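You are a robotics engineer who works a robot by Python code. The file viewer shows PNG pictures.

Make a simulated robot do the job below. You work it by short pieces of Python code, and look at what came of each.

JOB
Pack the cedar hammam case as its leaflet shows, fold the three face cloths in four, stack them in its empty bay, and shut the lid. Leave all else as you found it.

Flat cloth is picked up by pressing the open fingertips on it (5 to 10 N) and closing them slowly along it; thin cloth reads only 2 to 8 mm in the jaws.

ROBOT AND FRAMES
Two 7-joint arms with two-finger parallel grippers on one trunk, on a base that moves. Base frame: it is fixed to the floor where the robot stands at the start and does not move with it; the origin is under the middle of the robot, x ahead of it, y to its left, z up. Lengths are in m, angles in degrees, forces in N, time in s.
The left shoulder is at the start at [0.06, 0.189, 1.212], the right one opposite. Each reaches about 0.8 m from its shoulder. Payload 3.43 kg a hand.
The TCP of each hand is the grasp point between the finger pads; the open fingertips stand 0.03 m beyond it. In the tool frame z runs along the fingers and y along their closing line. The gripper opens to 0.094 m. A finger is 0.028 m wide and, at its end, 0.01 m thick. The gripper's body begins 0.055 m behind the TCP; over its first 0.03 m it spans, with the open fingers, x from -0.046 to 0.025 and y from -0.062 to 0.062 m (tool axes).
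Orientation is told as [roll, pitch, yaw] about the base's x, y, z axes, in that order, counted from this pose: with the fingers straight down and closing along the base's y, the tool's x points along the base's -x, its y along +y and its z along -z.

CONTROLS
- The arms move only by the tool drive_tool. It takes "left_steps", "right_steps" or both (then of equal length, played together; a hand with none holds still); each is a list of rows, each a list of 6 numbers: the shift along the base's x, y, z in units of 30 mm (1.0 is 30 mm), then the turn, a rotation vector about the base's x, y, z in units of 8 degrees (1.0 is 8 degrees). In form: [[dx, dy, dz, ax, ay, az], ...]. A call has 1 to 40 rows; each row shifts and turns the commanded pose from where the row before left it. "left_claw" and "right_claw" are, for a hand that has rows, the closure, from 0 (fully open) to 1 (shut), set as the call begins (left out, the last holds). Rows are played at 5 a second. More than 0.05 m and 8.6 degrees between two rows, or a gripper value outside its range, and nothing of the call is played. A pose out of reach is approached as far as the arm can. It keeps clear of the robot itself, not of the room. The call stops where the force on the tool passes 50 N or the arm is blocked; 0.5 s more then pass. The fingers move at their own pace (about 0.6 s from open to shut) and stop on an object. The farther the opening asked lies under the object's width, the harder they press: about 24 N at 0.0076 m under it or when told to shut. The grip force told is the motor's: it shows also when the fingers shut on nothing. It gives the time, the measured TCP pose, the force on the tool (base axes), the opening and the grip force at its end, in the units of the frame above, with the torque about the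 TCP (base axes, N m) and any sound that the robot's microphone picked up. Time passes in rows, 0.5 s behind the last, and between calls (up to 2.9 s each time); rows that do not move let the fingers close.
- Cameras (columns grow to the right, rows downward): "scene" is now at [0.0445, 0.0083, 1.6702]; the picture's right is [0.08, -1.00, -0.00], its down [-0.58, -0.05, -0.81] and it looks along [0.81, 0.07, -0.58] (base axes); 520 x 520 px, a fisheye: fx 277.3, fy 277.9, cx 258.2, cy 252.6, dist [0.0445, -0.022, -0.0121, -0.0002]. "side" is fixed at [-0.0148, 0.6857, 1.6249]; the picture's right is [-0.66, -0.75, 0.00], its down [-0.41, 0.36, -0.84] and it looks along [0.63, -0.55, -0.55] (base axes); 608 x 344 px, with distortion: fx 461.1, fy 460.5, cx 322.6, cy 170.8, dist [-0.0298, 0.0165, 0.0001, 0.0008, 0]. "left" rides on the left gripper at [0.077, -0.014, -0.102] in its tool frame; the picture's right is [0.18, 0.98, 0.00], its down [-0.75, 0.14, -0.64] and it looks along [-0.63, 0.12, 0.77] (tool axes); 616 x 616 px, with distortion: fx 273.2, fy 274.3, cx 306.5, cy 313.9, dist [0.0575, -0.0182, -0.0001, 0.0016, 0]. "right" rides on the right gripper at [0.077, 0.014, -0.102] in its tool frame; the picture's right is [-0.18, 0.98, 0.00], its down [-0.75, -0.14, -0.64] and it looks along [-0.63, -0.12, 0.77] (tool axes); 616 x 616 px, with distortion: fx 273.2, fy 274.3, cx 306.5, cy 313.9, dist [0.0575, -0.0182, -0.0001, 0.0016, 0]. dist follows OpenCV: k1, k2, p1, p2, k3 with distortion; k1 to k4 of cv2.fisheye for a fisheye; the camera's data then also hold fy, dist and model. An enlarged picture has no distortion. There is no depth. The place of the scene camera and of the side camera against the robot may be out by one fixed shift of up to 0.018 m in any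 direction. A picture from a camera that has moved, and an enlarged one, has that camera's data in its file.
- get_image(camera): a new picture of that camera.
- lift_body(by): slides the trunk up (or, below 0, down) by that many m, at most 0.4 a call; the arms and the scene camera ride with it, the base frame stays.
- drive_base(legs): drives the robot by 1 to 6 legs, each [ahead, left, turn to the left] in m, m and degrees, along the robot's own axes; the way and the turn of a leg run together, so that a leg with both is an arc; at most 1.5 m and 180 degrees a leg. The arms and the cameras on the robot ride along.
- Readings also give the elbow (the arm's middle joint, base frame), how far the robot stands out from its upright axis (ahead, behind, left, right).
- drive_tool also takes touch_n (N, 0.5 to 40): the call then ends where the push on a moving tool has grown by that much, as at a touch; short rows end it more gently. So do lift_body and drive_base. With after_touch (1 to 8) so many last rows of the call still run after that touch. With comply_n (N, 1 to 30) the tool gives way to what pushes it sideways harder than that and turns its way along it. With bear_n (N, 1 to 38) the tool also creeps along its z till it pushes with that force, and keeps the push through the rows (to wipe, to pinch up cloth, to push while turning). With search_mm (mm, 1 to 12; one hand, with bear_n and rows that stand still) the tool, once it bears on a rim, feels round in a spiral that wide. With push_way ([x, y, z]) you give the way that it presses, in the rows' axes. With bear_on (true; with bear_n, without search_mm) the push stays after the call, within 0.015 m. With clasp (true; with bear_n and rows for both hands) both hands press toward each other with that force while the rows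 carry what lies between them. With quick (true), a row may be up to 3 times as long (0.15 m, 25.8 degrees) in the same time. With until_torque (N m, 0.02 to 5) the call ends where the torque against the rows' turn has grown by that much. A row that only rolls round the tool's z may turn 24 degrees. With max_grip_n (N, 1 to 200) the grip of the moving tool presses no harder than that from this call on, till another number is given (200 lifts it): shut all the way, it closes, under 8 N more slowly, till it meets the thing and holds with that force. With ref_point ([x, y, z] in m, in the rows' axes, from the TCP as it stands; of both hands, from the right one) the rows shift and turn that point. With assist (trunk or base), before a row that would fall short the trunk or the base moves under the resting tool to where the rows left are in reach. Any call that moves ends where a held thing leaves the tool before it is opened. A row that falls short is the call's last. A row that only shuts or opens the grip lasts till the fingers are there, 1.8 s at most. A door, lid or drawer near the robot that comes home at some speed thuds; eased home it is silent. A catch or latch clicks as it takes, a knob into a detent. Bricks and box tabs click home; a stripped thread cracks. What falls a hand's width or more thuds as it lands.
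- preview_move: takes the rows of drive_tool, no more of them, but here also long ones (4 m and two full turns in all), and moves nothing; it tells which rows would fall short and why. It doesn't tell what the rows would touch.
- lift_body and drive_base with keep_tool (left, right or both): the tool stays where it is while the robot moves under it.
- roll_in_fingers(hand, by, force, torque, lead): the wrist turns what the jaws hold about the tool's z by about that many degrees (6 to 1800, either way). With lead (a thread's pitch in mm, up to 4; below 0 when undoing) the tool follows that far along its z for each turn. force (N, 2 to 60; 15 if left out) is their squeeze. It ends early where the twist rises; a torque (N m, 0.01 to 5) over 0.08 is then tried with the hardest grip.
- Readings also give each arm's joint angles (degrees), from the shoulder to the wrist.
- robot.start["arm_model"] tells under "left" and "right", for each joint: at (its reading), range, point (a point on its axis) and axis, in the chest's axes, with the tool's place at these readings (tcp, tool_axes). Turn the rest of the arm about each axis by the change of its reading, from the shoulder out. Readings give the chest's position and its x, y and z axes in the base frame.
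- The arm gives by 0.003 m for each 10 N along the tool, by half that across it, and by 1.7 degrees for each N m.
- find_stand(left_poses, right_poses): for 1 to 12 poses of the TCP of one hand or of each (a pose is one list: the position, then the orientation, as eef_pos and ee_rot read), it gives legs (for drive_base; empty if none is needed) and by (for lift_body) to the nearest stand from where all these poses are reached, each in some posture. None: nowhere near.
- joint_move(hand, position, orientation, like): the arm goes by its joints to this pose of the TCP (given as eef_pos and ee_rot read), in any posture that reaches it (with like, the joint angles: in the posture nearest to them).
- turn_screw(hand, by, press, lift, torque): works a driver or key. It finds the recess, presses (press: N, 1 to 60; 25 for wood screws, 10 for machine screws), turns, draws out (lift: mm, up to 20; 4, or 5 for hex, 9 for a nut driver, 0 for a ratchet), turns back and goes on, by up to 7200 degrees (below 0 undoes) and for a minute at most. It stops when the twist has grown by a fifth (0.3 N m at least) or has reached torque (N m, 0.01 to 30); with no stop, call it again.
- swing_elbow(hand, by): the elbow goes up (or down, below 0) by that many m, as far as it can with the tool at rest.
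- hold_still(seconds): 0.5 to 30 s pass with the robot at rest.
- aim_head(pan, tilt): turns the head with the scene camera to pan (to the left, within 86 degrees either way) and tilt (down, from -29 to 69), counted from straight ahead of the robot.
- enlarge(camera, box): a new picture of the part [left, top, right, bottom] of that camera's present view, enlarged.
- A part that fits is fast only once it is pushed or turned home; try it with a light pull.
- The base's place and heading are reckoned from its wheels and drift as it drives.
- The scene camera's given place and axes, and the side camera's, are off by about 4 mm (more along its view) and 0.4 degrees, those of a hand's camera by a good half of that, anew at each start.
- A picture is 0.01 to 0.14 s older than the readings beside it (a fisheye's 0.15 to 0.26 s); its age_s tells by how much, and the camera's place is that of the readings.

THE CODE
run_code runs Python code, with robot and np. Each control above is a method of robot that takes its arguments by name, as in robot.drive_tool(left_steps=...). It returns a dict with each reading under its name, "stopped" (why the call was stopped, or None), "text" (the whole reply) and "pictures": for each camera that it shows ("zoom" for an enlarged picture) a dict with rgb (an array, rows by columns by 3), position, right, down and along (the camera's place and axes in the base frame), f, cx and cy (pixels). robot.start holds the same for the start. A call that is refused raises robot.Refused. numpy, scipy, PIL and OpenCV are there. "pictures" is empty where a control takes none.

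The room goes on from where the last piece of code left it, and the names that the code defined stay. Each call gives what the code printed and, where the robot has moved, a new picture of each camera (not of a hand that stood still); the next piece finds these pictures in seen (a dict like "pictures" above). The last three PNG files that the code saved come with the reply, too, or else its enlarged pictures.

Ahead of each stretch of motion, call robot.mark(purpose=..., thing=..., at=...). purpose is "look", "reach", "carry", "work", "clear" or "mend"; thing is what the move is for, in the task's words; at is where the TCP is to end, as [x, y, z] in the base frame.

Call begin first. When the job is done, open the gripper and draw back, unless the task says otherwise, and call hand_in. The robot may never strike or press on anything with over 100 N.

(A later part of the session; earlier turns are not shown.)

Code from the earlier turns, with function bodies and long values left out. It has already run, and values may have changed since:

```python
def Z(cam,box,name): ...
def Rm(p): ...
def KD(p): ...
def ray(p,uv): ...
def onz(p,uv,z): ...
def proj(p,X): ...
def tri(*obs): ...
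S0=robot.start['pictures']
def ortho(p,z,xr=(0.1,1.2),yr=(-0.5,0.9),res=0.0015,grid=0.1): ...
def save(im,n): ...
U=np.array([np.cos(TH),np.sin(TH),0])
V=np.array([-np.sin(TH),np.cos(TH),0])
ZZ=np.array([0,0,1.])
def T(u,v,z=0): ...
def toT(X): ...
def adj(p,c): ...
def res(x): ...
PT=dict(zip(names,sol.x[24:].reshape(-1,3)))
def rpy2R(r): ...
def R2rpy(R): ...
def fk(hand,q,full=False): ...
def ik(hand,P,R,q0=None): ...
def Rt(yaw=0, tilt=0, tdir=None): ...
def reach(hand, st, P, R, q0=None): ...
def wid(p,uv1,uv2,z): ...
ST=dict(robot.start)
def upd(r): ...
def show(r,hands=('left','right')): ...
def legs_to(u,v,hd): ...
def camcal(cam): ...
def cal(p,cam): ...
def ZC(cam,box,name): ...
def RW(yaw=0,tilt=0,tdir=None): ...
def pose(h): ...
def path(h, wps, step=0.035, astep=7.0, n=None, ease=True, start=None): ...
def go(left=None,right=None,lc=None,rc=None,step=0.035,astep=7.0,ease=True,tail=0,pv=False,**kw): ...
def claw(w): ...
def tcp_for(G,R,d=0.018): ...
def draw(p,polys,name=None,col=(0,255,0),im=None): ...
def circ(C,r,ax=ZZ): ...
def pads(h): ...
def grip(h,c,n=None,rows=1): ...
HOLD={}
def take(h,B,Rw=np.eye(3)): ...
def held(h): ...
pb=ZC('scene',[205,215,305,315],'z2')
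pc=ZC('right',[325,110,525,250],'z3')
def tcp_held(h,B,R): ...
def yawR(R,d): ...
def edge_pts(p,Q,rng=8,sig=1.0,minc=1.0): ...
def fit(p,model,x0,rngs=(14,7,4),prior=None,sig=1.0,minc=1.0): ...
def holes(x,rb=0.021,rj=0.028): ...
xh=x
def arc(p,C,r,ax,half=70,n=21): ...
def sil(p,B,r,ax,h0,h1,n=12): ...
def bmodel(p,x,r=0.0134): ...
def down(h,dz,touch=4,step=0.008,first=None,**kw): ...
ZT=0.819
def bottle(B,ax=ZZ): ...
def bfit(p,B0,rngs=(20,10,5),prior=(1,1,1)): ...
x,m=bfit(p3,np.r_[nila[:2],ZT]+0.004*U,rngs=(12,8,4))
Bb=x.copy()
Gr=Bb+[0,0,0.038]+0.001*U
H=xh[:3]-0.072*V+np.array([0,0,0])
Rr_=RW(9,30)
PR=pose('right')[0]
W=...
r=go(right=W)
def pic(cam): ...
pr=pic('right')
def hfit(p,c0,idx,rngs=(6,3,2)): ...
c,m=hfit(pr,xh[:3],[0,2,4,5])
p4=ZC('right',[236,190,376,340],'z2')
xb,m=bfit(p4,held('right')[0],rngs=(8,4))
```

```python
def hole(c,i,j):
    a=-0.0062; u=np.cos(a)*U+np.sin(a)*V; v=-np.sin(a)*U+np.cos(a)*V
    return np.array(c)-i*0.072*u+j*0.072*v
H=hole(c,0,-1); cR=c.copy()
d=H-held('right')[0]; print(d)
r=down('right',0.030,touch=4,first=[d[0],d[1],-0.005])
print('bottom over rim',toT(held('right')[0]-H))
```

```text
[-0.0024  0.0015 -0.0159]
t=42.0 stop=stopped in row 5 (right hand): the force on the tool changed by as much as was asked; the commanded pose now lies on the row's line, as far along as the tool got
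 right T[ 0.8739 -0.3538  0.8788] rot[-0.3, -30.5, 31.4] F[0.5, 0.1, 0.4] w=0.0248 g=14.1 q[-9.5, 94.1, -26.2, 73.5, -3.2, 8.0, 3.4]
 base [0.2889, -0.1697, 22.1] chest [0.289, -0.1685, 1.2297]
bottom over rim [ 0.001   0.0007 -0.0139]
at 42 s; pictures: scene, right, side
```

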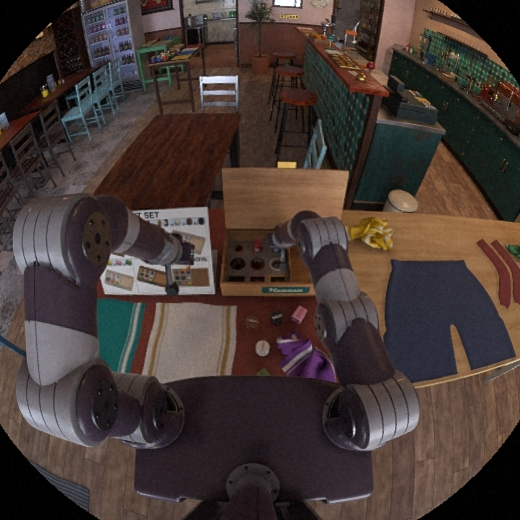

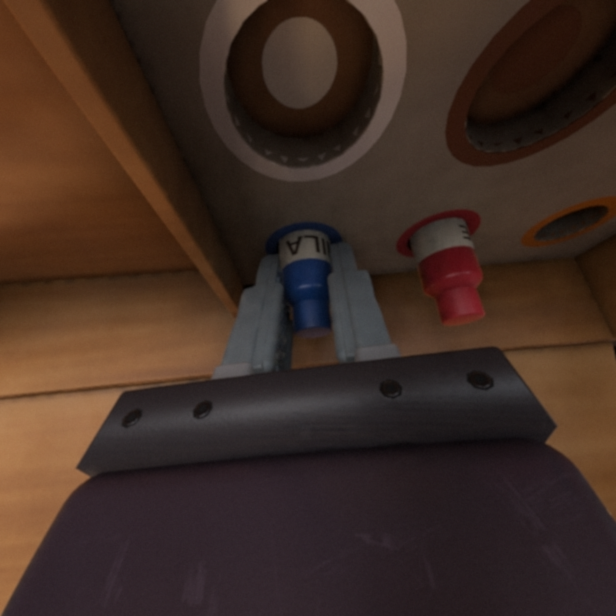

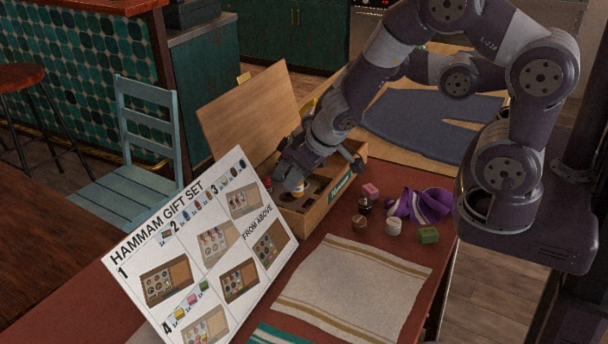

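```python
def orthoT(p,z,ur,vr,res=0.001,grid=0.05):
    q=dict(p); 
    for k in ('position','right','down','along'): q[k]=toT(p[k])
    return ortho(q,z,ur,vr,res,grid)
A=orthoT(pb,0.838,(0.68,0.98),(-0.44,-0.12),0.0004,0.02); save(A,'z1')
A=orthoT(pc,0.838,(0.68,0.98),(-0.44,-0.12),0.0004,0.02); save(A,'z2')
print('wall tops',toT(onz(pb,[(75,333),(86,333),(300,332),(300,338),(106,60),(116,66),(500,68),(500,61)],0.897)))
print('div top',toT(onz(pb,[(422,103),(432,103),(437,325),(448,325)],0.86)))
```

```text
wall tops [[ 0.7056 -0.1483  0.897 ]
 [ 0.7056 -0.1552  0.897 ]
 [ 0.7061 -0.2887  0.897 ]
 [ 0.7017 -0.2886  0.897 ]
 [ 0.9384 -0.1508  0.897 ]
 [ 0.9325 -0.1584  0.897 ]
 [ 0.9302 -0.4358  0.897 ]
 [ 0.9371 -0.4365  0.897 ]]
div top [[ 0.9293 -0.3825  0.86  ]
 [ 0.9293 -0.3899  0.86  ]
 [ 0.7347 -0.3796  0.86  ]
 [ 0.7347 -0.3869  0.86  ]]
at 42 s; pictures: z1.png, z2.png
```

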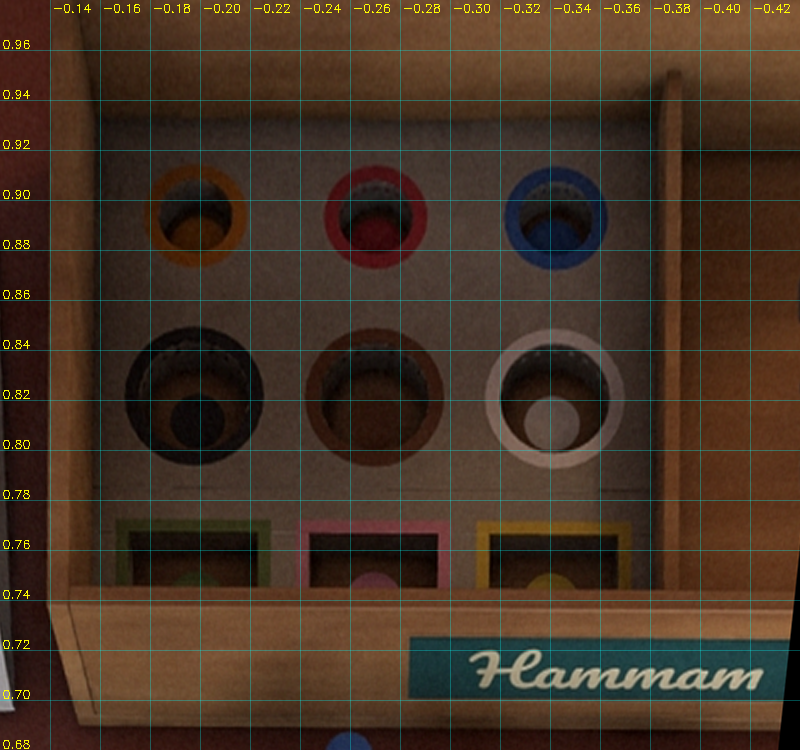

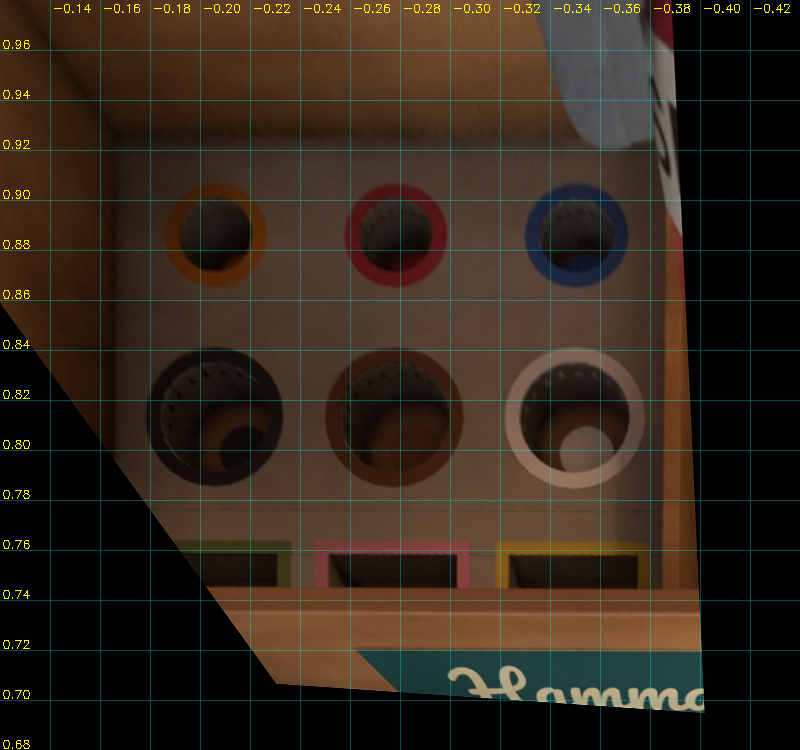

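```python
robot.mark(purpose='clear',thing='blue bottle',at=list(pose('right')[0]+[0,0,0.08]))
r=grip('right',claw(0.035))
OFF=-0.008*U-0.007*V+0.003*ZZ
JK=PT['karite']+OFF+0.004*U; JA=PT['argile']+OFF+0.004*U; JB=PT['beldi']+OFF+0.004*U
print(toT(JK),toT(JA),toT(JB))
Rk=RW(45,10)
Gk=np.r_[JK[:2],ZT+0.027]
preK=tcp_for(Gk,Rk,0.022)+[0,0,0.06]
PR=pose('right')[0]
r=go(right=[(PR+[0,0,0.055]-0.02*U,None)],step=0.03,ease=False) if 0 else None
W=[(PR+[0,0,0.06]-0.02*U,None),(T(0.76,-0.35,0.99),RW(15,22)),(T(0.58,-0.32,0.98),RW(38,12)),(preK,Rk)]
go(right=W+[(preK-[0,0,0.06],Rk)],pv=True)
print(reach('right',(0.205,-0.266,1.23),(0.807,-0.355,0.872),Rt(65,10)))
print(reach('right',(0.205,-0.266,1.23),(0.807,-0.28,0.872),Rt(20,15)))
print(reach('right',(0.205,-0.266,1.23),(0.807,-0.212,0.872),Rt(65,20)))
print(reach('left',(0.205,-0.266,1.23),(0.807,-0.212,0.872),Rt(-65,10)))
```

```text
t=42.5 stop=None
 right T[ 0.8729 -0.3536  0.8783] rot[-0.3, -30.5, 31.4] F[-0.1, 0.3, 0.1] w=0.0347 g=0.1 q[-9.6, 94.0, -26.2, 73.9, -3.5, 7.8, 3.7]
 base [0.2889, -0.1697, 22.1] chest [0.289, -0.1684, 1.2298]
  ! left_mean force: [-0.33, -0.1, -0.12]
  ! right_mean force: [-0.17, 0.18, 0.06]
[ 0.5017 -0.296   0.8519] [ 0.5865 -0.2624  0.8538] [ 0.6015 -0.3436  0.8518]
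16 every row is in reach
(array([ -7.,  80.,   2.,  53.,  13.,  40., -68.]), np.float64(0.0))
(array([-18.,  77.,   4.,  59.,   1.,  25.,  -4.]), np.float64(0.0))
(array([-19.,  85.,   2.,  45.,  24.,  37., -64.]), np.float64(0.0))
(array([-11.,  82.,   2.,  50.,  12.,  41., -63.]), np.float64(0.0))
at 43 s; pictures: scene, right, side
```

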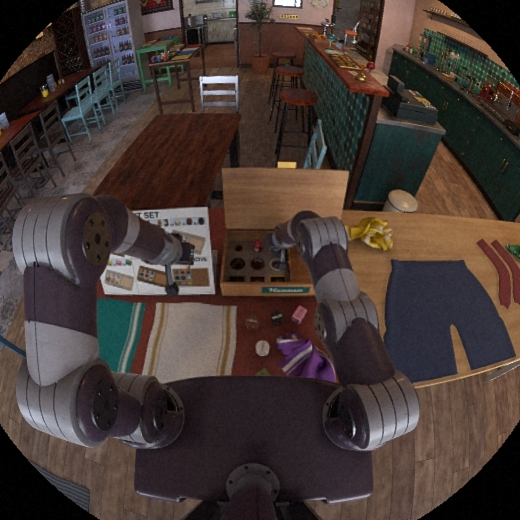

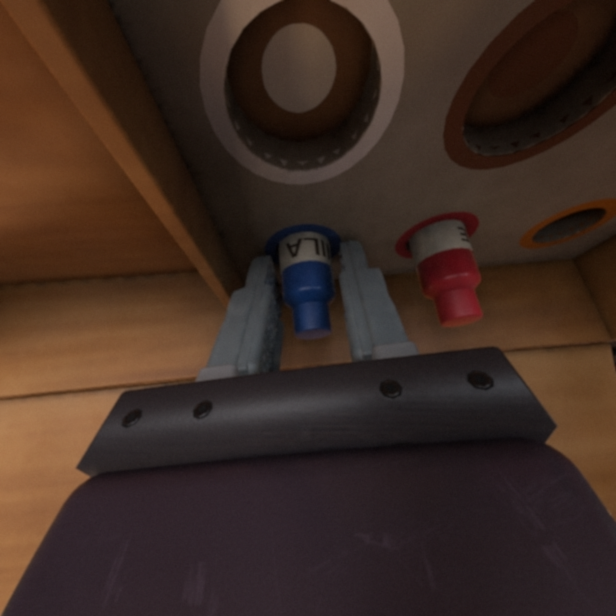

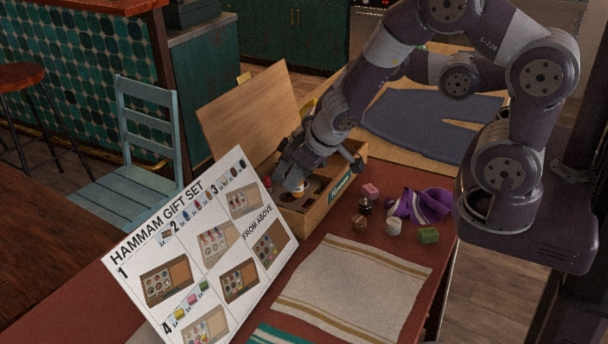

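```python
Rk=RW(82,10)
preK=tcp_for(Gk,Rk,0.022)+[0,0,0.06]
robot.mark(purpose='reach',thing='white jar (karite)',at=list(tcp_for(Gk,Rk,0.022)))
W=[(PR+[0,0,0.06]-0.02*U,None),(T(0.76,-0.35,0.99),RW(22,22)),(T(0.58,-0.32,0.985),RW(62,12)),(preK,Rk)]
r=go(right=W)
Rl_=RW(1,30)
H=hole(cR,0,1)+0.003*U-0.002*V
robot.mark(purpose='carry',thing='orange bottle',at=list(tcp_held('left',H-[0,0,0.014],Rl_)))
hv=tcp_held('left',H+[0,0,0.016],Rl_); print(toT(hv))
r=go(left=[(T(0.70,-0.19,1.04),Rl_),(T(0.80,-0.218,0.985),Rl_),(hv,Rl_)],step=0.03)
pl=pic('left'); c,m=hfit(pl,cR,[0,3,4],rngs=(12,6,3,2)); save(draw(pl,m),'z1')
p2=ZC('left',[240,190,380,340],'z2'); xb,m=bfit(p2,held('left')[0]+[0,0,0.003]-0.003*U); save(draw(p2,m),'z2')
print(toT(held('left')[0]))
```

```text
t=45.8 stop=None
 right T[ 0.5071 -0.2985  0.9307] rot[3.3, -8.7, 103.6] F[-0.3, 0.3, 0.2] w=0.0347 g=0.1 q[-26.1, 60.8, -26.4, 148.2, 118.5, 10.3, -174.3]
 base [0.2889, -0.1697, 22.1] chest [0.2883, -0.1684, 1.2166]
[ 0.8762 -0.2124  0.9129]
t=49.4 stop=None
 left T[ 0.8758 -0.2133  0.9137] rot[0.3, -30.1, 23.0] F[0.4, -0.4, -0.1] w=0.0248 g=13.6 q[-15.2, 74.8, -12.5, 72.0, 152.8, -18.4, -140.1]
 base [0.2889, -0.1697, 22.1] chest [0.2893, -0.1687, 1.1711]
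red hole [ 0.8822 -0.2805  0.8433] 0.7002048369525361 45
bottle [ 0.8815 -0.213   0.8581] 0.46045625766785875 111
[ 0.8842 -0.211   0.858 ]
at 49 s; pictures: scene, right, left, side, z1.png, z2.png
```

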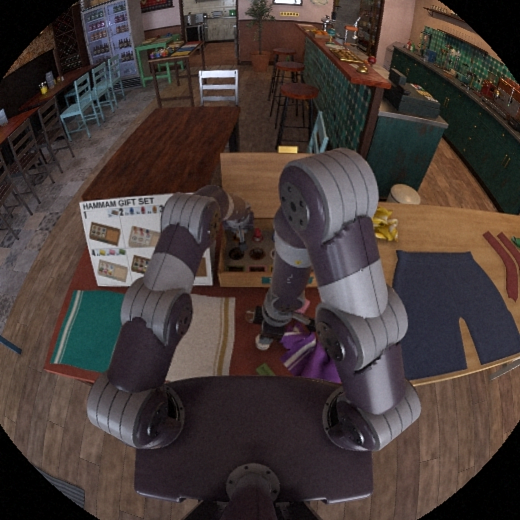

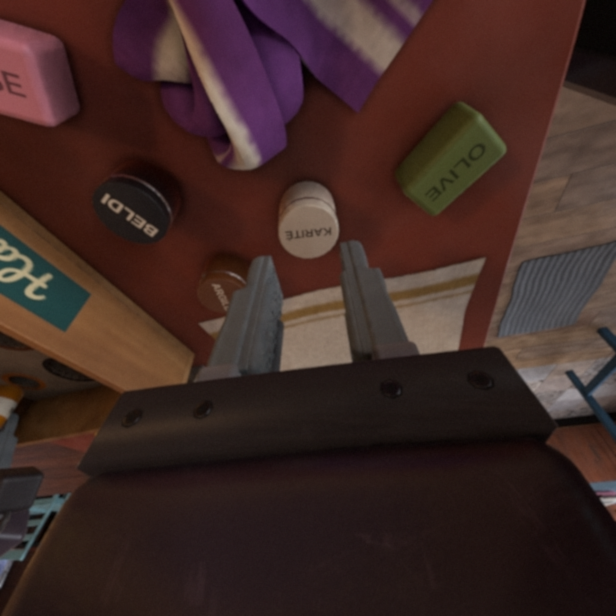

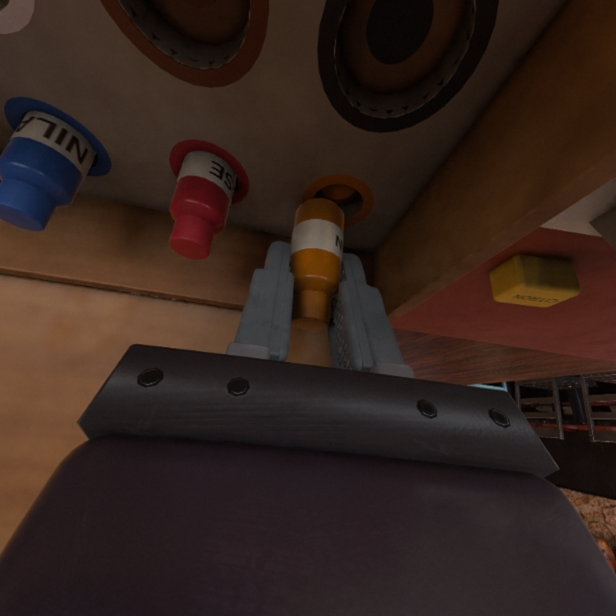

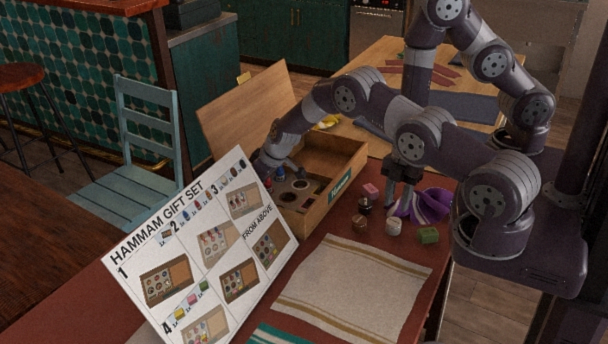

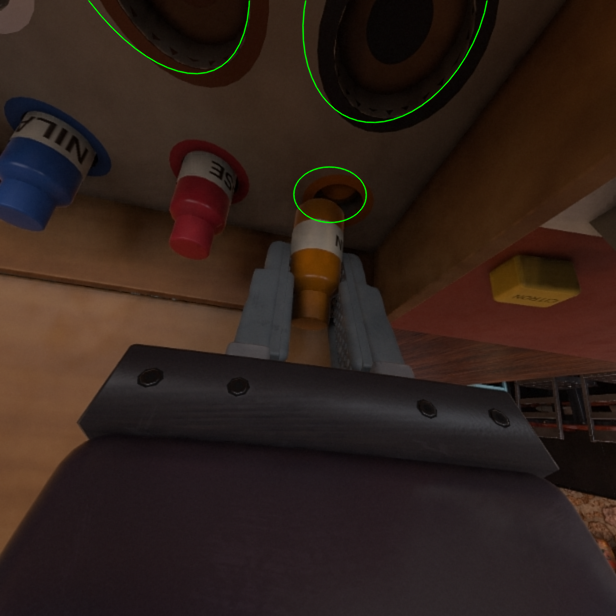

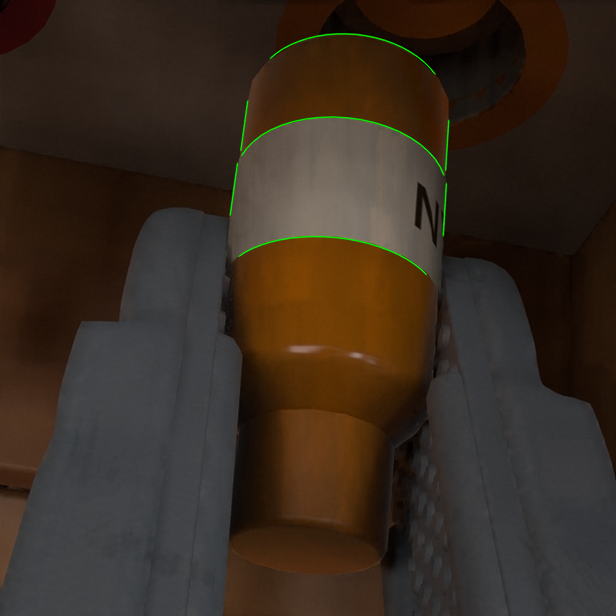

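```python
c0=onz(pl,(338,200),0.841); print(toT(c0))
c,m=hfit(pl,hole(c0,0,-1),[0,3,4],rngs=(4,3,2)); save(draw(pl,m),'z1')
x,e,n=fit(p2,lambda x:bmodel(p2,np.r_[x,0.0132,0.0299]),np.r_[xb,0,0],rngs=(12,8,4),prior=[1,1,1,0.1,0.1],sig=1.5,minc=0.6); print(toT(x[:3]),toT(np.r_[x[3:],0]),e,n)
save(draw(p2,bmodel(p2,np.r_[x,0.0132,0.0299])+bottle(x[:3],np.array([x[3],x[4],1]))),'z2')
s=robot.get_image(camera='side')['pictures']['side']['rgb']
save(np.vstack([np.abs(s.astype(int)-S0['side']['rgb']).clip(0,80).astype(np.uint8)*3]),'z3')
```

```text
[ 0.8853 -0.2025  0.841 ]
red hole [ 0.8855 -0.2749  0.8431] 0.05122132658907119 93
[ 0.8815 -0.213   0.8581] [-0.0028  0.0027  0.    ] 0.44637370598661286 134
at 49 s; pictures: z1.png, z2.png, z3.png
```

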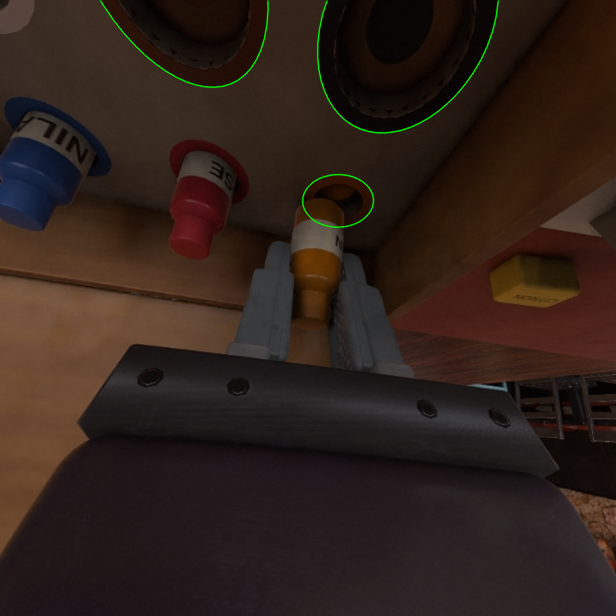

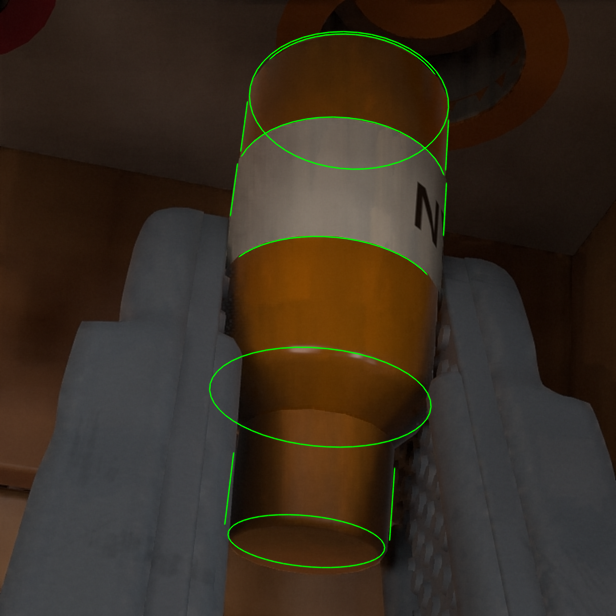

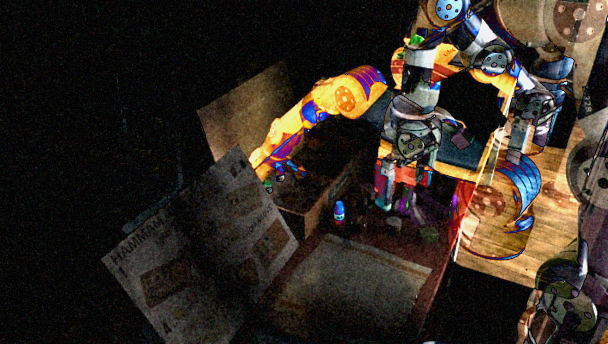

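```python
psl=ZC('left',[466,190,616,340],'z1'); cL=c.copy()
take('left',xb); H=hole(c,0,1)
d=H-held('left')[0]; print(toT(d))
P=pose('left')[0]
r=go(left=[(P+[d[0],d[1],-0.006],None)],step=0.02,ease=False)
d=H-held('left')[0]; print(toT(d))
r=down('left',0.028,touch=4,first=[d[0],d[1],-0.002])
print('bottom over rim',toT(held('left')[0]-H))
```

```text
[ 0.0045  0.0101 -0.015 ]
t=50.2 stop=None
 left T[ 0.8807 -0.2027  0.9072] rot[0.3, -30.1, 23.0] F[-0.3, 0.2, -0.1] w=0.0248 g=12.7 q[-14.0, 76.0, -12.4, 70.6, 154.7, -18.2, -143.0]
 base [0.2889, -0.1697, 22.1] chest [0.2893, -0.1687, 1.1711]
[-0.0004 -0.0005 -0.0085]
t=52.1 stop=stopped in row 5 (left hand): the force on the tool changed by as much as was asked; the commanded pose now lies on the row's line, as far along as the tool got
 left T[ 0.881  -0.2037  0.8843] rot[0.3, -30.1, 22.9] F[0.0, 0.2, 0.8] w=0.0248 g=13.2 q[-14.1, 78.9, -11.6, 68.0, 152.8, -17.1, -140.9]
 base [0.2889, -0.1697, 22.1] chest [0.2892, -0.1688, 1.171]
bottom over rim [ 0.0007 -0.0005 -0.0144]
at 52 s; pictures: scene, left, side, z1.png
```

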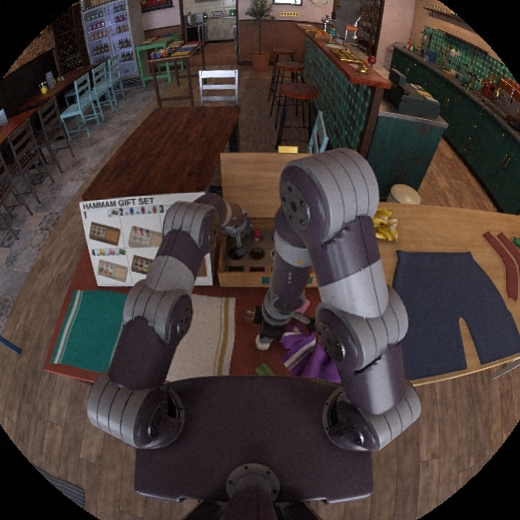

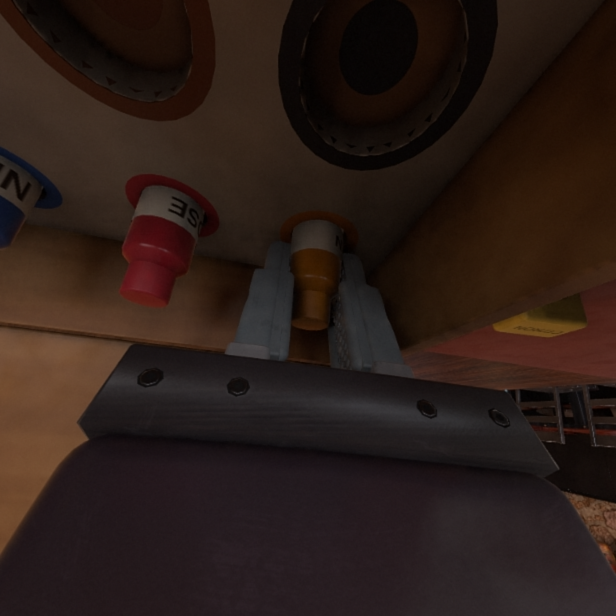

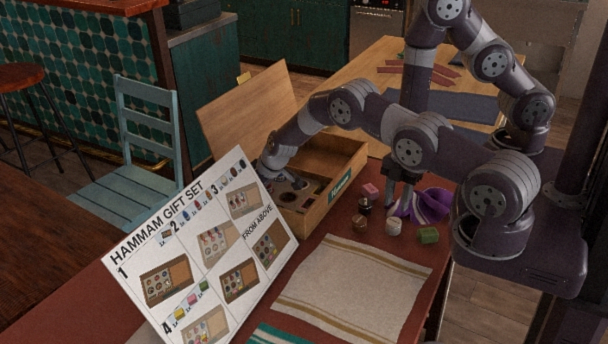

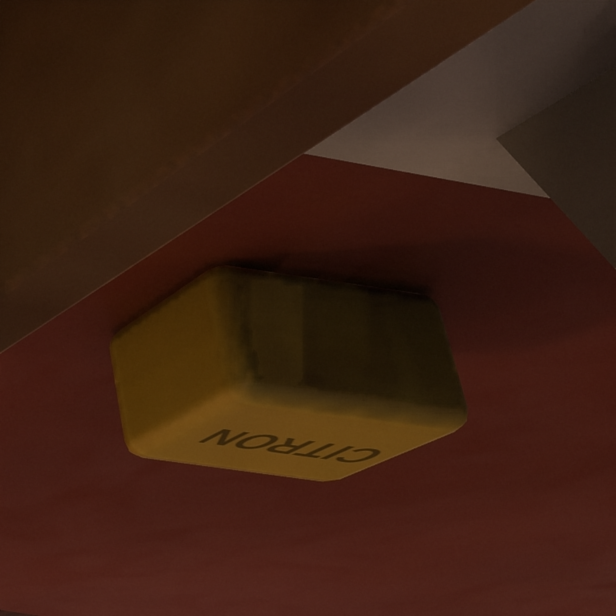

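```python
robot.mark(purpose='clear',thing='orange bottle',at=list(T(0.52,0.03,1.08)))
r=grip('left',claw(0.033))
PL=pose('left')[0]
WL=[(PL+[0,0,0.055]-0.02*U-0.003*V,None),(T(0.78,-0.212,0.995),None),(T(0.68,-0.15,1.05),RW(0,30)),(T(0.52,0.03,1.08),RW(0,15))]
go(left=WL,pv=True)
p3=ZC('right',[248,160,368,280],'z1')
```

```text
t=52.7 stop=None
 left T[ 0.88   -0.2035  0.884 ] rot[0.3, -30.1, 23.0] F[0.0, 0.0, 0.4] w=0.0326 g=0.1 q[-14.1, 78.7, -11.5, 68.3, 152.7, -16.9, -140.8]
 base [0.2889, -0.1697, 22.1] chest [0.2892, -0.1688, 1.1711]
  ! left_mean force: [-0.06, 0.13, 0.77]
  ! right_mean force: [-0.38, -0.06, -0.01]
17 left hand would fall short: row 13, 14, 15, 16, 17 (row 13: joint 4, 5 at its end (1 is at the shoulder); short by 0.033 m and 2.0 degrees; another posture of the arm reaches the last pose; with assist the robot looks for a place from which the rows are in reach)
at 53 s; pictures: scene, left, side, z1.png
```

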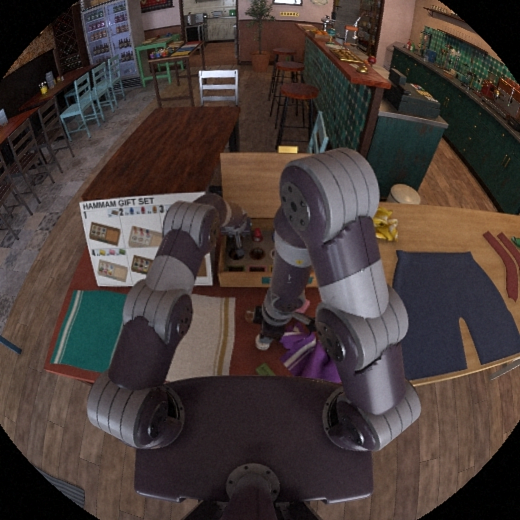

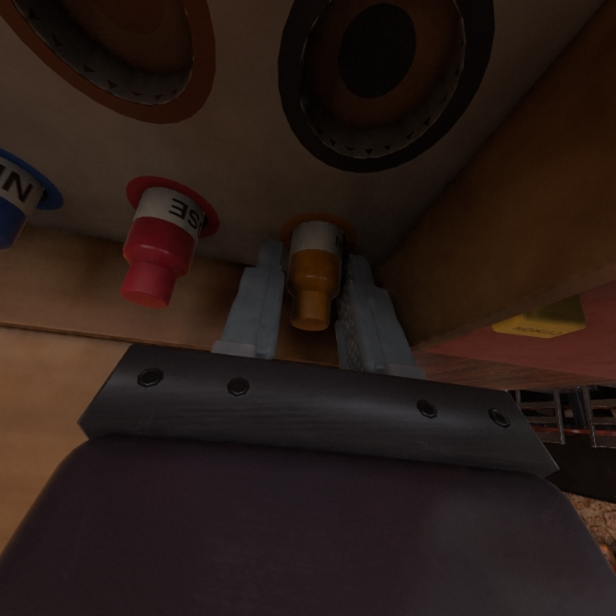

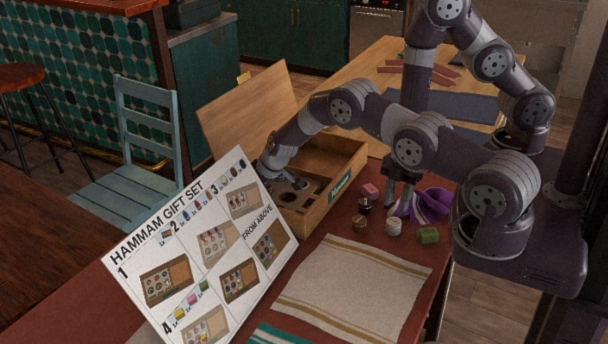

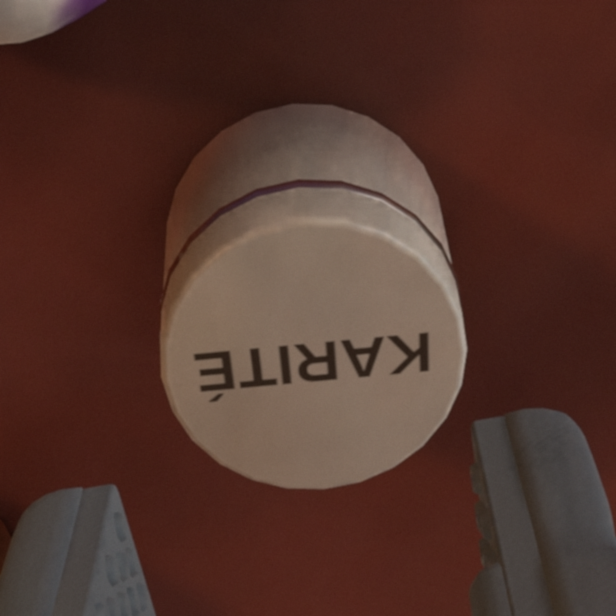

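```python
def chest():
    return np.array(ST['chest position'],float), np.array(ST['chest axes'],float).T
def ikw(h,P,R,q0=None):
    c,A=chest(); return ik(h,A.T@(np.array(P)-c),A.T@R,q0)
def fkw(h,q):
    c,A=chest(); P,R,pts=fk(h,q,True); return c+A@P,A@R,c+pts@A.T
print(toT(fkw('left',ST['left_joint angles'])[0]),toT(pose('left')[0]))
q1,e=ikw('left',T(0.69,-0.16,1.04),RW(0,30),ST['left_joint angles']); print(q1,e)
q2,e=ikw('left',T(0.58,0.06,1.03),RW(0,0),[20,25,20,100,0,35,-20]); print(q2,e)
for t in np.linspace(0,1,6):
    P,R,pts=fkw('left',q1+(q2-q1)*t); print(toT(P),toT(R[:,2]),toT(R[:,0]))
def jmodel(p,x,r=0.0203,hh=0.034):
    B=np.array(x[:3]); top=circ(B+hh*ZZ,r)
    d=np.array(p['position'])-B; d[2]=0; d/=np.linalg.norm(d); e=np.cross(ZZ,d); t=np.radians(np.linspace(100,260,25))[:,None]
    return [arc(p,B,r-0.0008,ZZ,60),B+hh*ZZ+(r-0.0004)*(np.cos(t)*d+np.sin(t)*e)]+sil(p,B,r-0.0003,ZZ,0.003,0.018)
B0=np.r_[onz(p3,(313,354),ZT+0.034)[:2],ZT]; print(toT(B0))
x,e,n=fit(p3,lambda x:jmodel(p3,x,x[3],x[4]),np.r_[B0,0.0203,0.034],rngs=(20,10,5),prior=[1,1,0.0003,1,1],sig=1.5,minc=0.5); print(toT(x[:3]),x[3:],e,n)
save(draw(p3,jmodel(p3,x,x[3],x[4])),'z1'); xk=x
```

```text
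[ 0.8798 -0.2039  0.8856] [ 0.88   -0.2035  0.884 ]
[-14.3769  39.3208 -24.5    136.5585  84.6503  -7.1892 -72.0784] 0.006181219814505013
[ 23.362   14.672   20.2212 109.5551   0.0486  35.4785 -23.373 ] 5.912801422421048e-05
[ 0.6899 -0.16    1.04  ] [ 0.5    0.    -0.866] [-0.8661 -0.     -0.5   ]
[ 0.6993 -0.1336  1.0456] [ 0.4849 -0.0802 -0.8708] [-0.8733  0.0104 -0.4872]
[ 0.6917 -0.0988  1.0451] [ 0.421  -0.1278 -0.898 ] [-0.9036  0.0273 -0.4275]
[ 0.6683 -0.0545  1.04  ] [ 0.3142 -0.1322 -0.9401] [-0.9458  0.0417 -0.322 ]
[ 0.6304 -0.001   1.0335] [ 0.1713 -0.0886 -0.9812] [-0.9838  0.0385 -0.1752]
[0.58 0.06 1.03] [-0.  0. -1.] [-1. -0. -0.]
[ 0.5017 -0.2905  0.819 ]
[ 0.5024 -0.2883  0.819 ] [0.0208 0.033 ] 0.3916608211951426 74
at 53 s; pictures: z1.png
```

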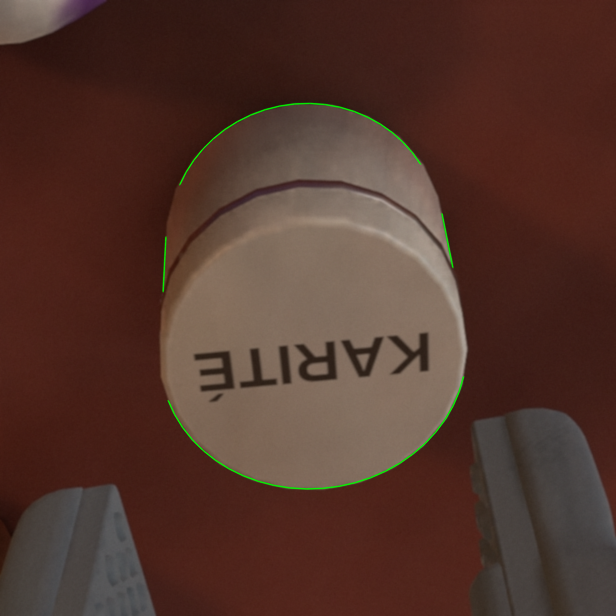

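```python
Gk=xk[:3]+[0,0,0.027]
robot.mark(purpose='reach',thing='white jar (karite)',at=list(tcp_for(Gk,Rk,0.022)))
PR=pose('right')[0]
WR=[(tcp_for(Gk,Rk,0.022)+[0,0,0.04],Rk),(tcp_for(Gk,Rk,0.022),Rk)]
WL=WL[:2]+[(T(0.69,-0.16,1.04),RW(0,30))]
r=go(left=WL,right=WR,pv=True)
if 'every row' in r['text']:
    r=go(left=WL,right=WR,rc=claw(0.060),step=0.03)
    r=grip('right',1.0,15)
    p4=ZC('right',[226,180,386,340],'z1')
```

```text
9 every row is in reach
t=55.4 stop=None
 left T[ 0.6914 -0.1601  1.0398] rot[0.0, -30.0, 22.6] F[-0.1, -0.2, 0.3] w=0.0326 g=0.1 q[-14.5, 26.8, -12.6, 128.3, 138.0, -11.1, -125.6]
 right T[ 0.5024 -0.2915  0.8689] rot[1.1, -9.6, 104.0] F[-0.4, -0.1, -0.2] w=0.0598 g=0.1 q[-28.4, 50.6, -18.7, 148.1, 120.6, 9.7, -174.1]
 base [0.2889, -0.1697, 22.1] chest [0.2885, -0.1689, 1.1246]
t=56.6 stop=None
 right T[ 0.5022 -0.2914  0.8694] rot[1.2, -9.5, 103.9] F[-0.2, -0.7, 1.6] w=0.0388 g=13.7 q[-28.4, 50.2, -18.1, 147.7, 118.2, 9.4, -171.5]
 base [0.2889, -0.1697, 22.1] chest [0.2882, -0.1691, 1.1246]
  ! left_mean force: [0.08, -0.16, 0.32]
  ! right_mean force: [-0.2, -0.28, 0.77]
at 57 s; pictures: scene, right, left, side, z1.png
```

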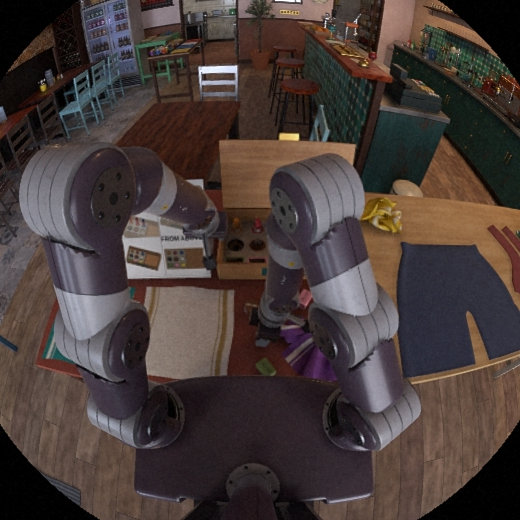

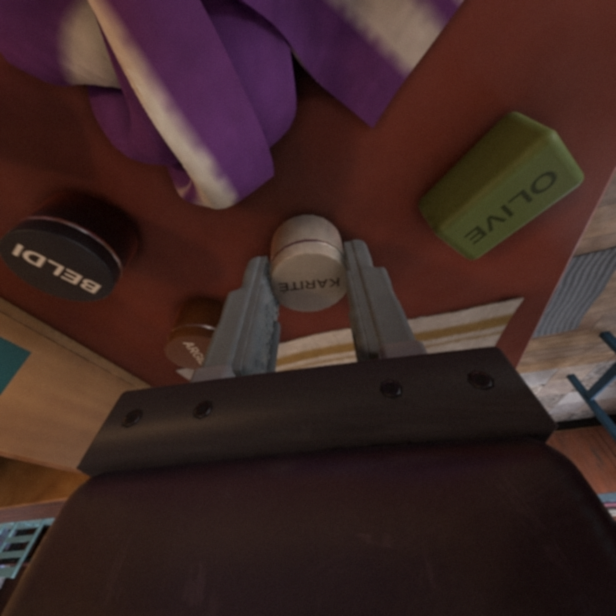

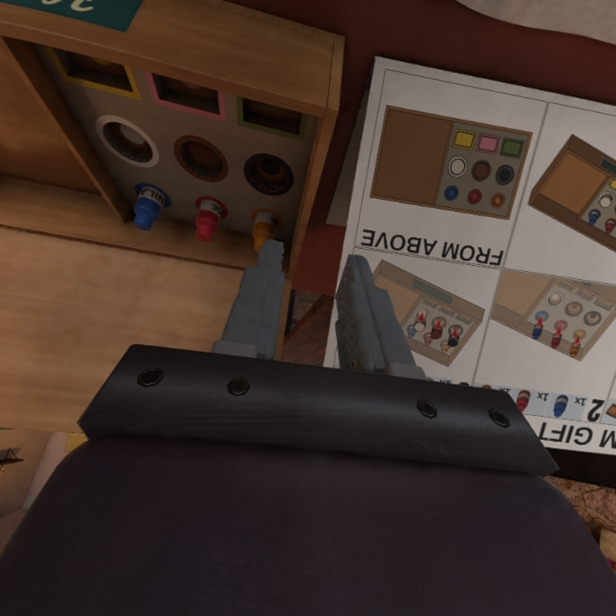

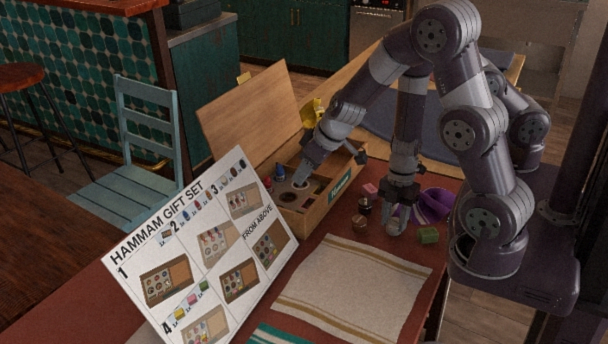

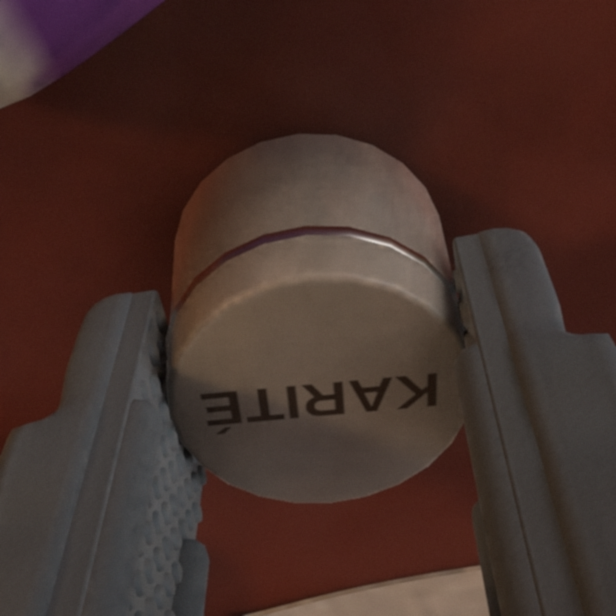

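```python
def jfit(p,B0,rngs=(16,8,4),prior=(1,1,1),r=0.0205,hh=0.033):
    m=lambda x:jmodel(p,x,r,hh)[:2]
    x,e,n=fit(p,m,B0,rngs=rngs,prior=list(prior),sig=1.5,minc=0.4); print('jar',toT(x),e,n); return x,m(x)
xj,m=jfit(p4,xk[:3]); save(draw(p4,m),'z1'); take('right',xj); print(HOLD['right'][0]); print(R2rpy(pose('right')[1]),R2rpy(Rk))
def jmove(h,P,R,q0):
    q,e=ikw(h,P,R,q0); print('ik',q,e)
    r=upd(robot.joint_move(hand=h,position=[float(v) for v in P],orientation=[float(v) for v in R2rpy(R)],like=[float(v) for v in q])); show(r,[h]); return r
robot.mark(purpose='clear',thing='orange bottle',at=list(T(0.58,0.06,1.03)))
r=jmove('left',T(0.58,0.06,1.03),RW(0,0),q2)
Rj=yawR(pose('right')[1],-7)
H=hole(cR,1,-1)
robot.mark(purpose='carry',thing='white jar (karite)',at=list(tcp_held('right',H-[0,0,0.014],Rj)))
PR=pose('right')[0]
W=[(PR+[0,0,0.05]+0.01*U,None),(tcp_held('right',T(0.66,-0.33,0.93),Rj),Rj),(tcp_held('right',H+[0,0,0.08]-0.04*U,Rj),Rj),(tcp_held('right',H+[0,0,0.016],Rj),Rj)]
r=go(right=W,pv=True)
```

```text
jar [ 0.5003 -0.2902  0.8221] 0.42859911768742465 47
[0.0069 0.0011 0.0469]
[  1.2  -9.5 103.9] [ -0.  -10.  104.2]
ik [ 23.2807  10.8227  16.4495 108.8319   0.0054  43.8626 -23.2551] 3.5264527015262736e-05
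t=60.1 stop=None
 left T[0.5795 0.06   1.0296] rot[0.0, 0.0, 21.9] F[0.4, -0.3, -0.2] w=0.0326 g=0.0 q[23.3, 25.1, -11.3, 124.6, 0.0, 41.7, -23.5]
 base [0.2889, -0.1697, 22.1] chest [0.2878, -0.1684, 1.1246]
13 every row is in reach
at 60 s; pictures: scene, left, side, z1.png
```

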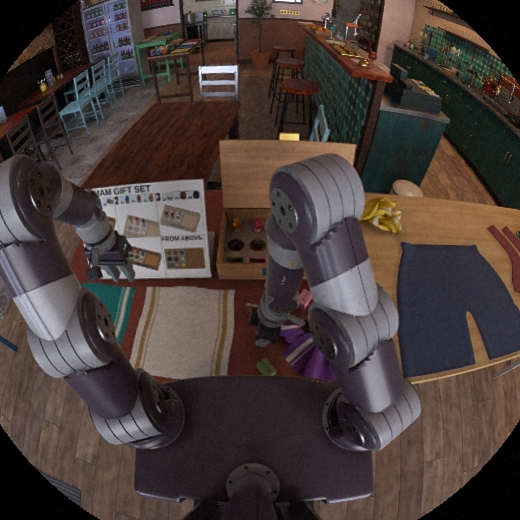

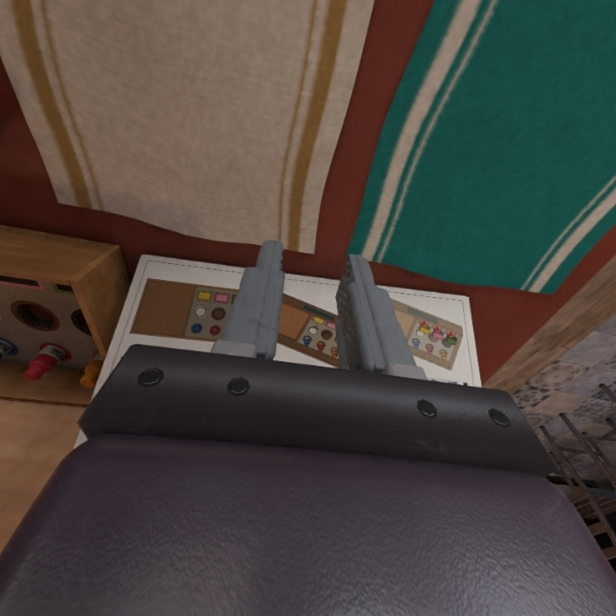

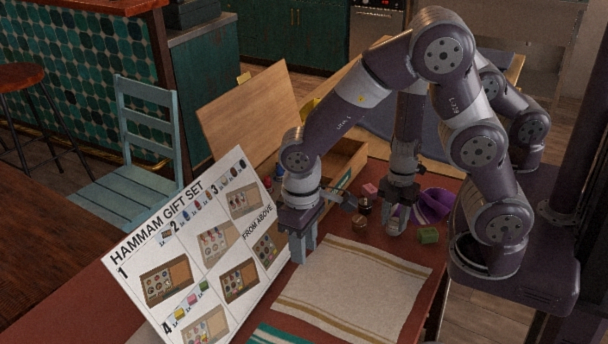

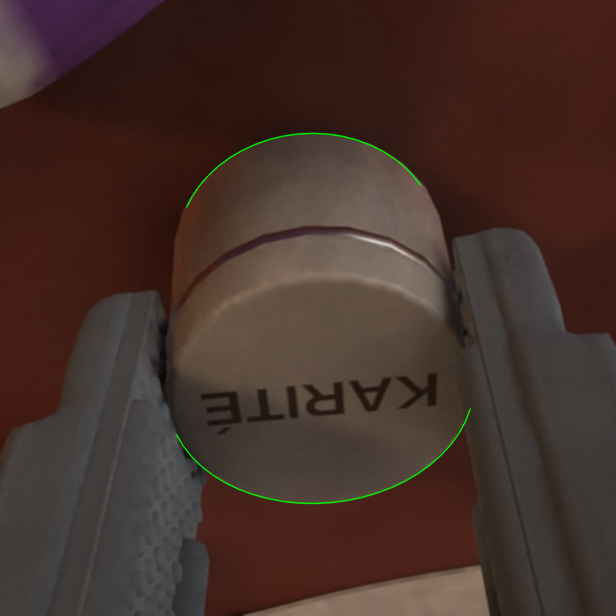

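```python
r=go(right=W)
pr=pic('right')
p4=ZC('right',[216,130,396,330],'z1')
save(draw(pr,holes(np.r_[cR,-0.0062],0.0206,0.0276)),'z2')
```

```text
t=63.2 stop=None
 right T[ 0.8102 -0.3544  0.9023] rot[0.0, -10.0, 97.0] F[0.3, -0.1, -0.6] w=0.0388 g=13.9 q[-6.9, 73.2, -19.0, 71.4, 12.0, 51.0, -75.2]
 base [0.2889, -0.1697, 22.1] chest [0.289, -0.1682, 1.1246]
at 63 s; pictures: scene, right, side, z1.png, z2.png
```

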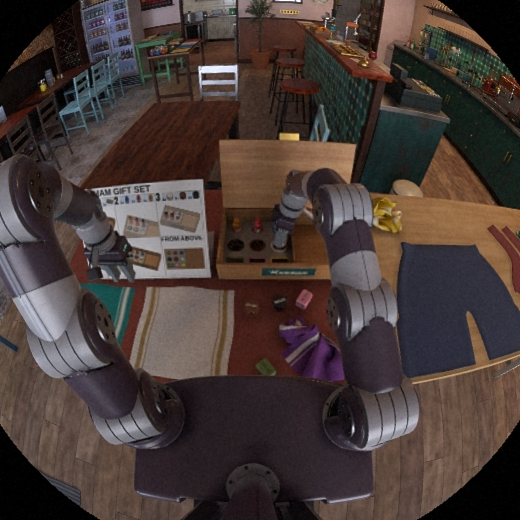

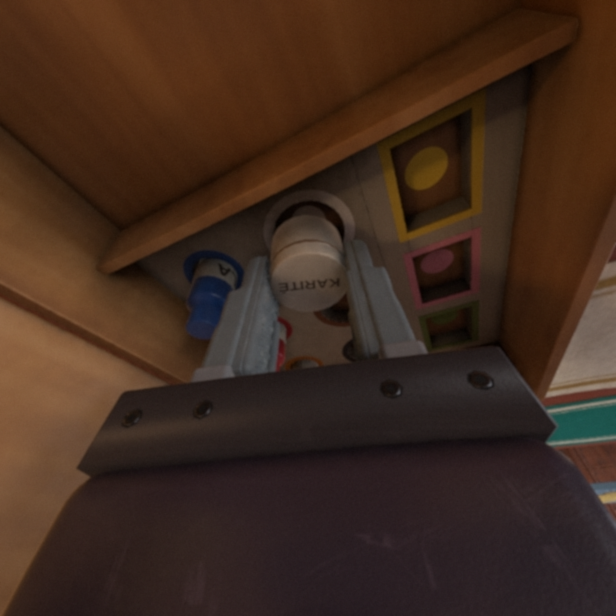

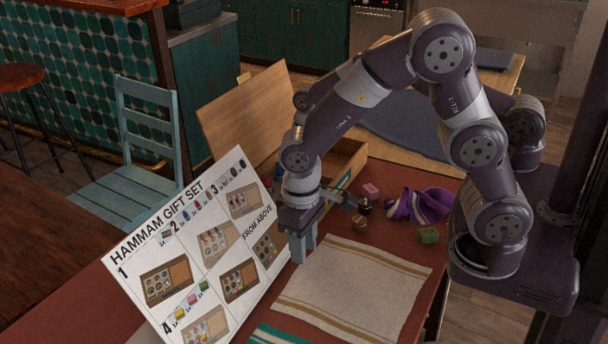

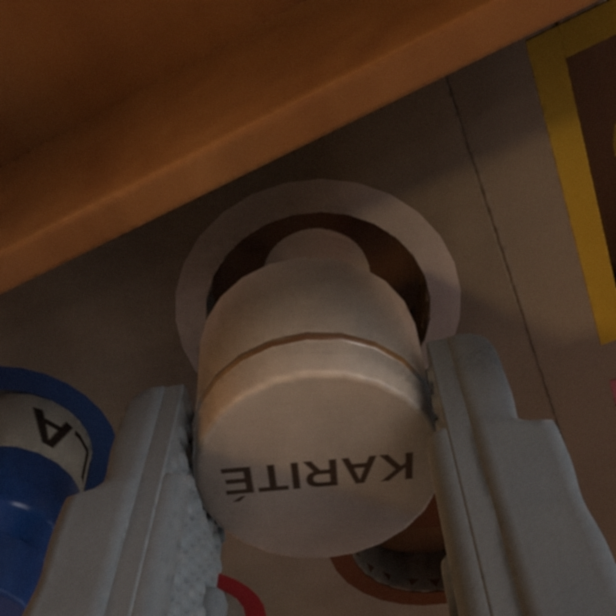

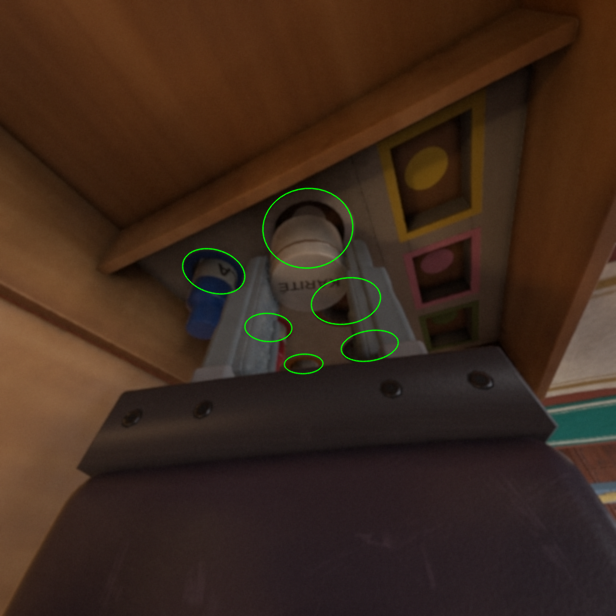

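```python
def ringfit(p,H0,half=95,rngs=(14,7,4)):
    m=lambda x:[arc(p,x,0.0276,ZZ,half,41),arc(p,x,0.0217,ZZ,half-30,31)]
    x,e,n=fit(p,m,H0,rngs=rngs,prior=[1,1,0.002],sig=1.5,minc=0.3); print('ring',toT(x),e,n); return x,m(x)
Hh,m=ringfit(p4,H); xj,m2=jfit(p4,held('right')[0],rngs=(6,3)); save(draw(p4,m+m2),'z1')
print(toT(H),toT(held('right')[0]))
pk=ZC('right',[370,60,550,260],'z2')
```

```text
ring [ 0.8076 -0.352   0.8441] 0.07931596820054593 75
jar [ 0.8094 -0.3529  0.8552] 0.4489412141995682 46
[ 0.8086 -0.3519  0.8412] [ 0.8096 -0.3528  0.8549]
at 63 s; pictures: z1.png, z2.png
```

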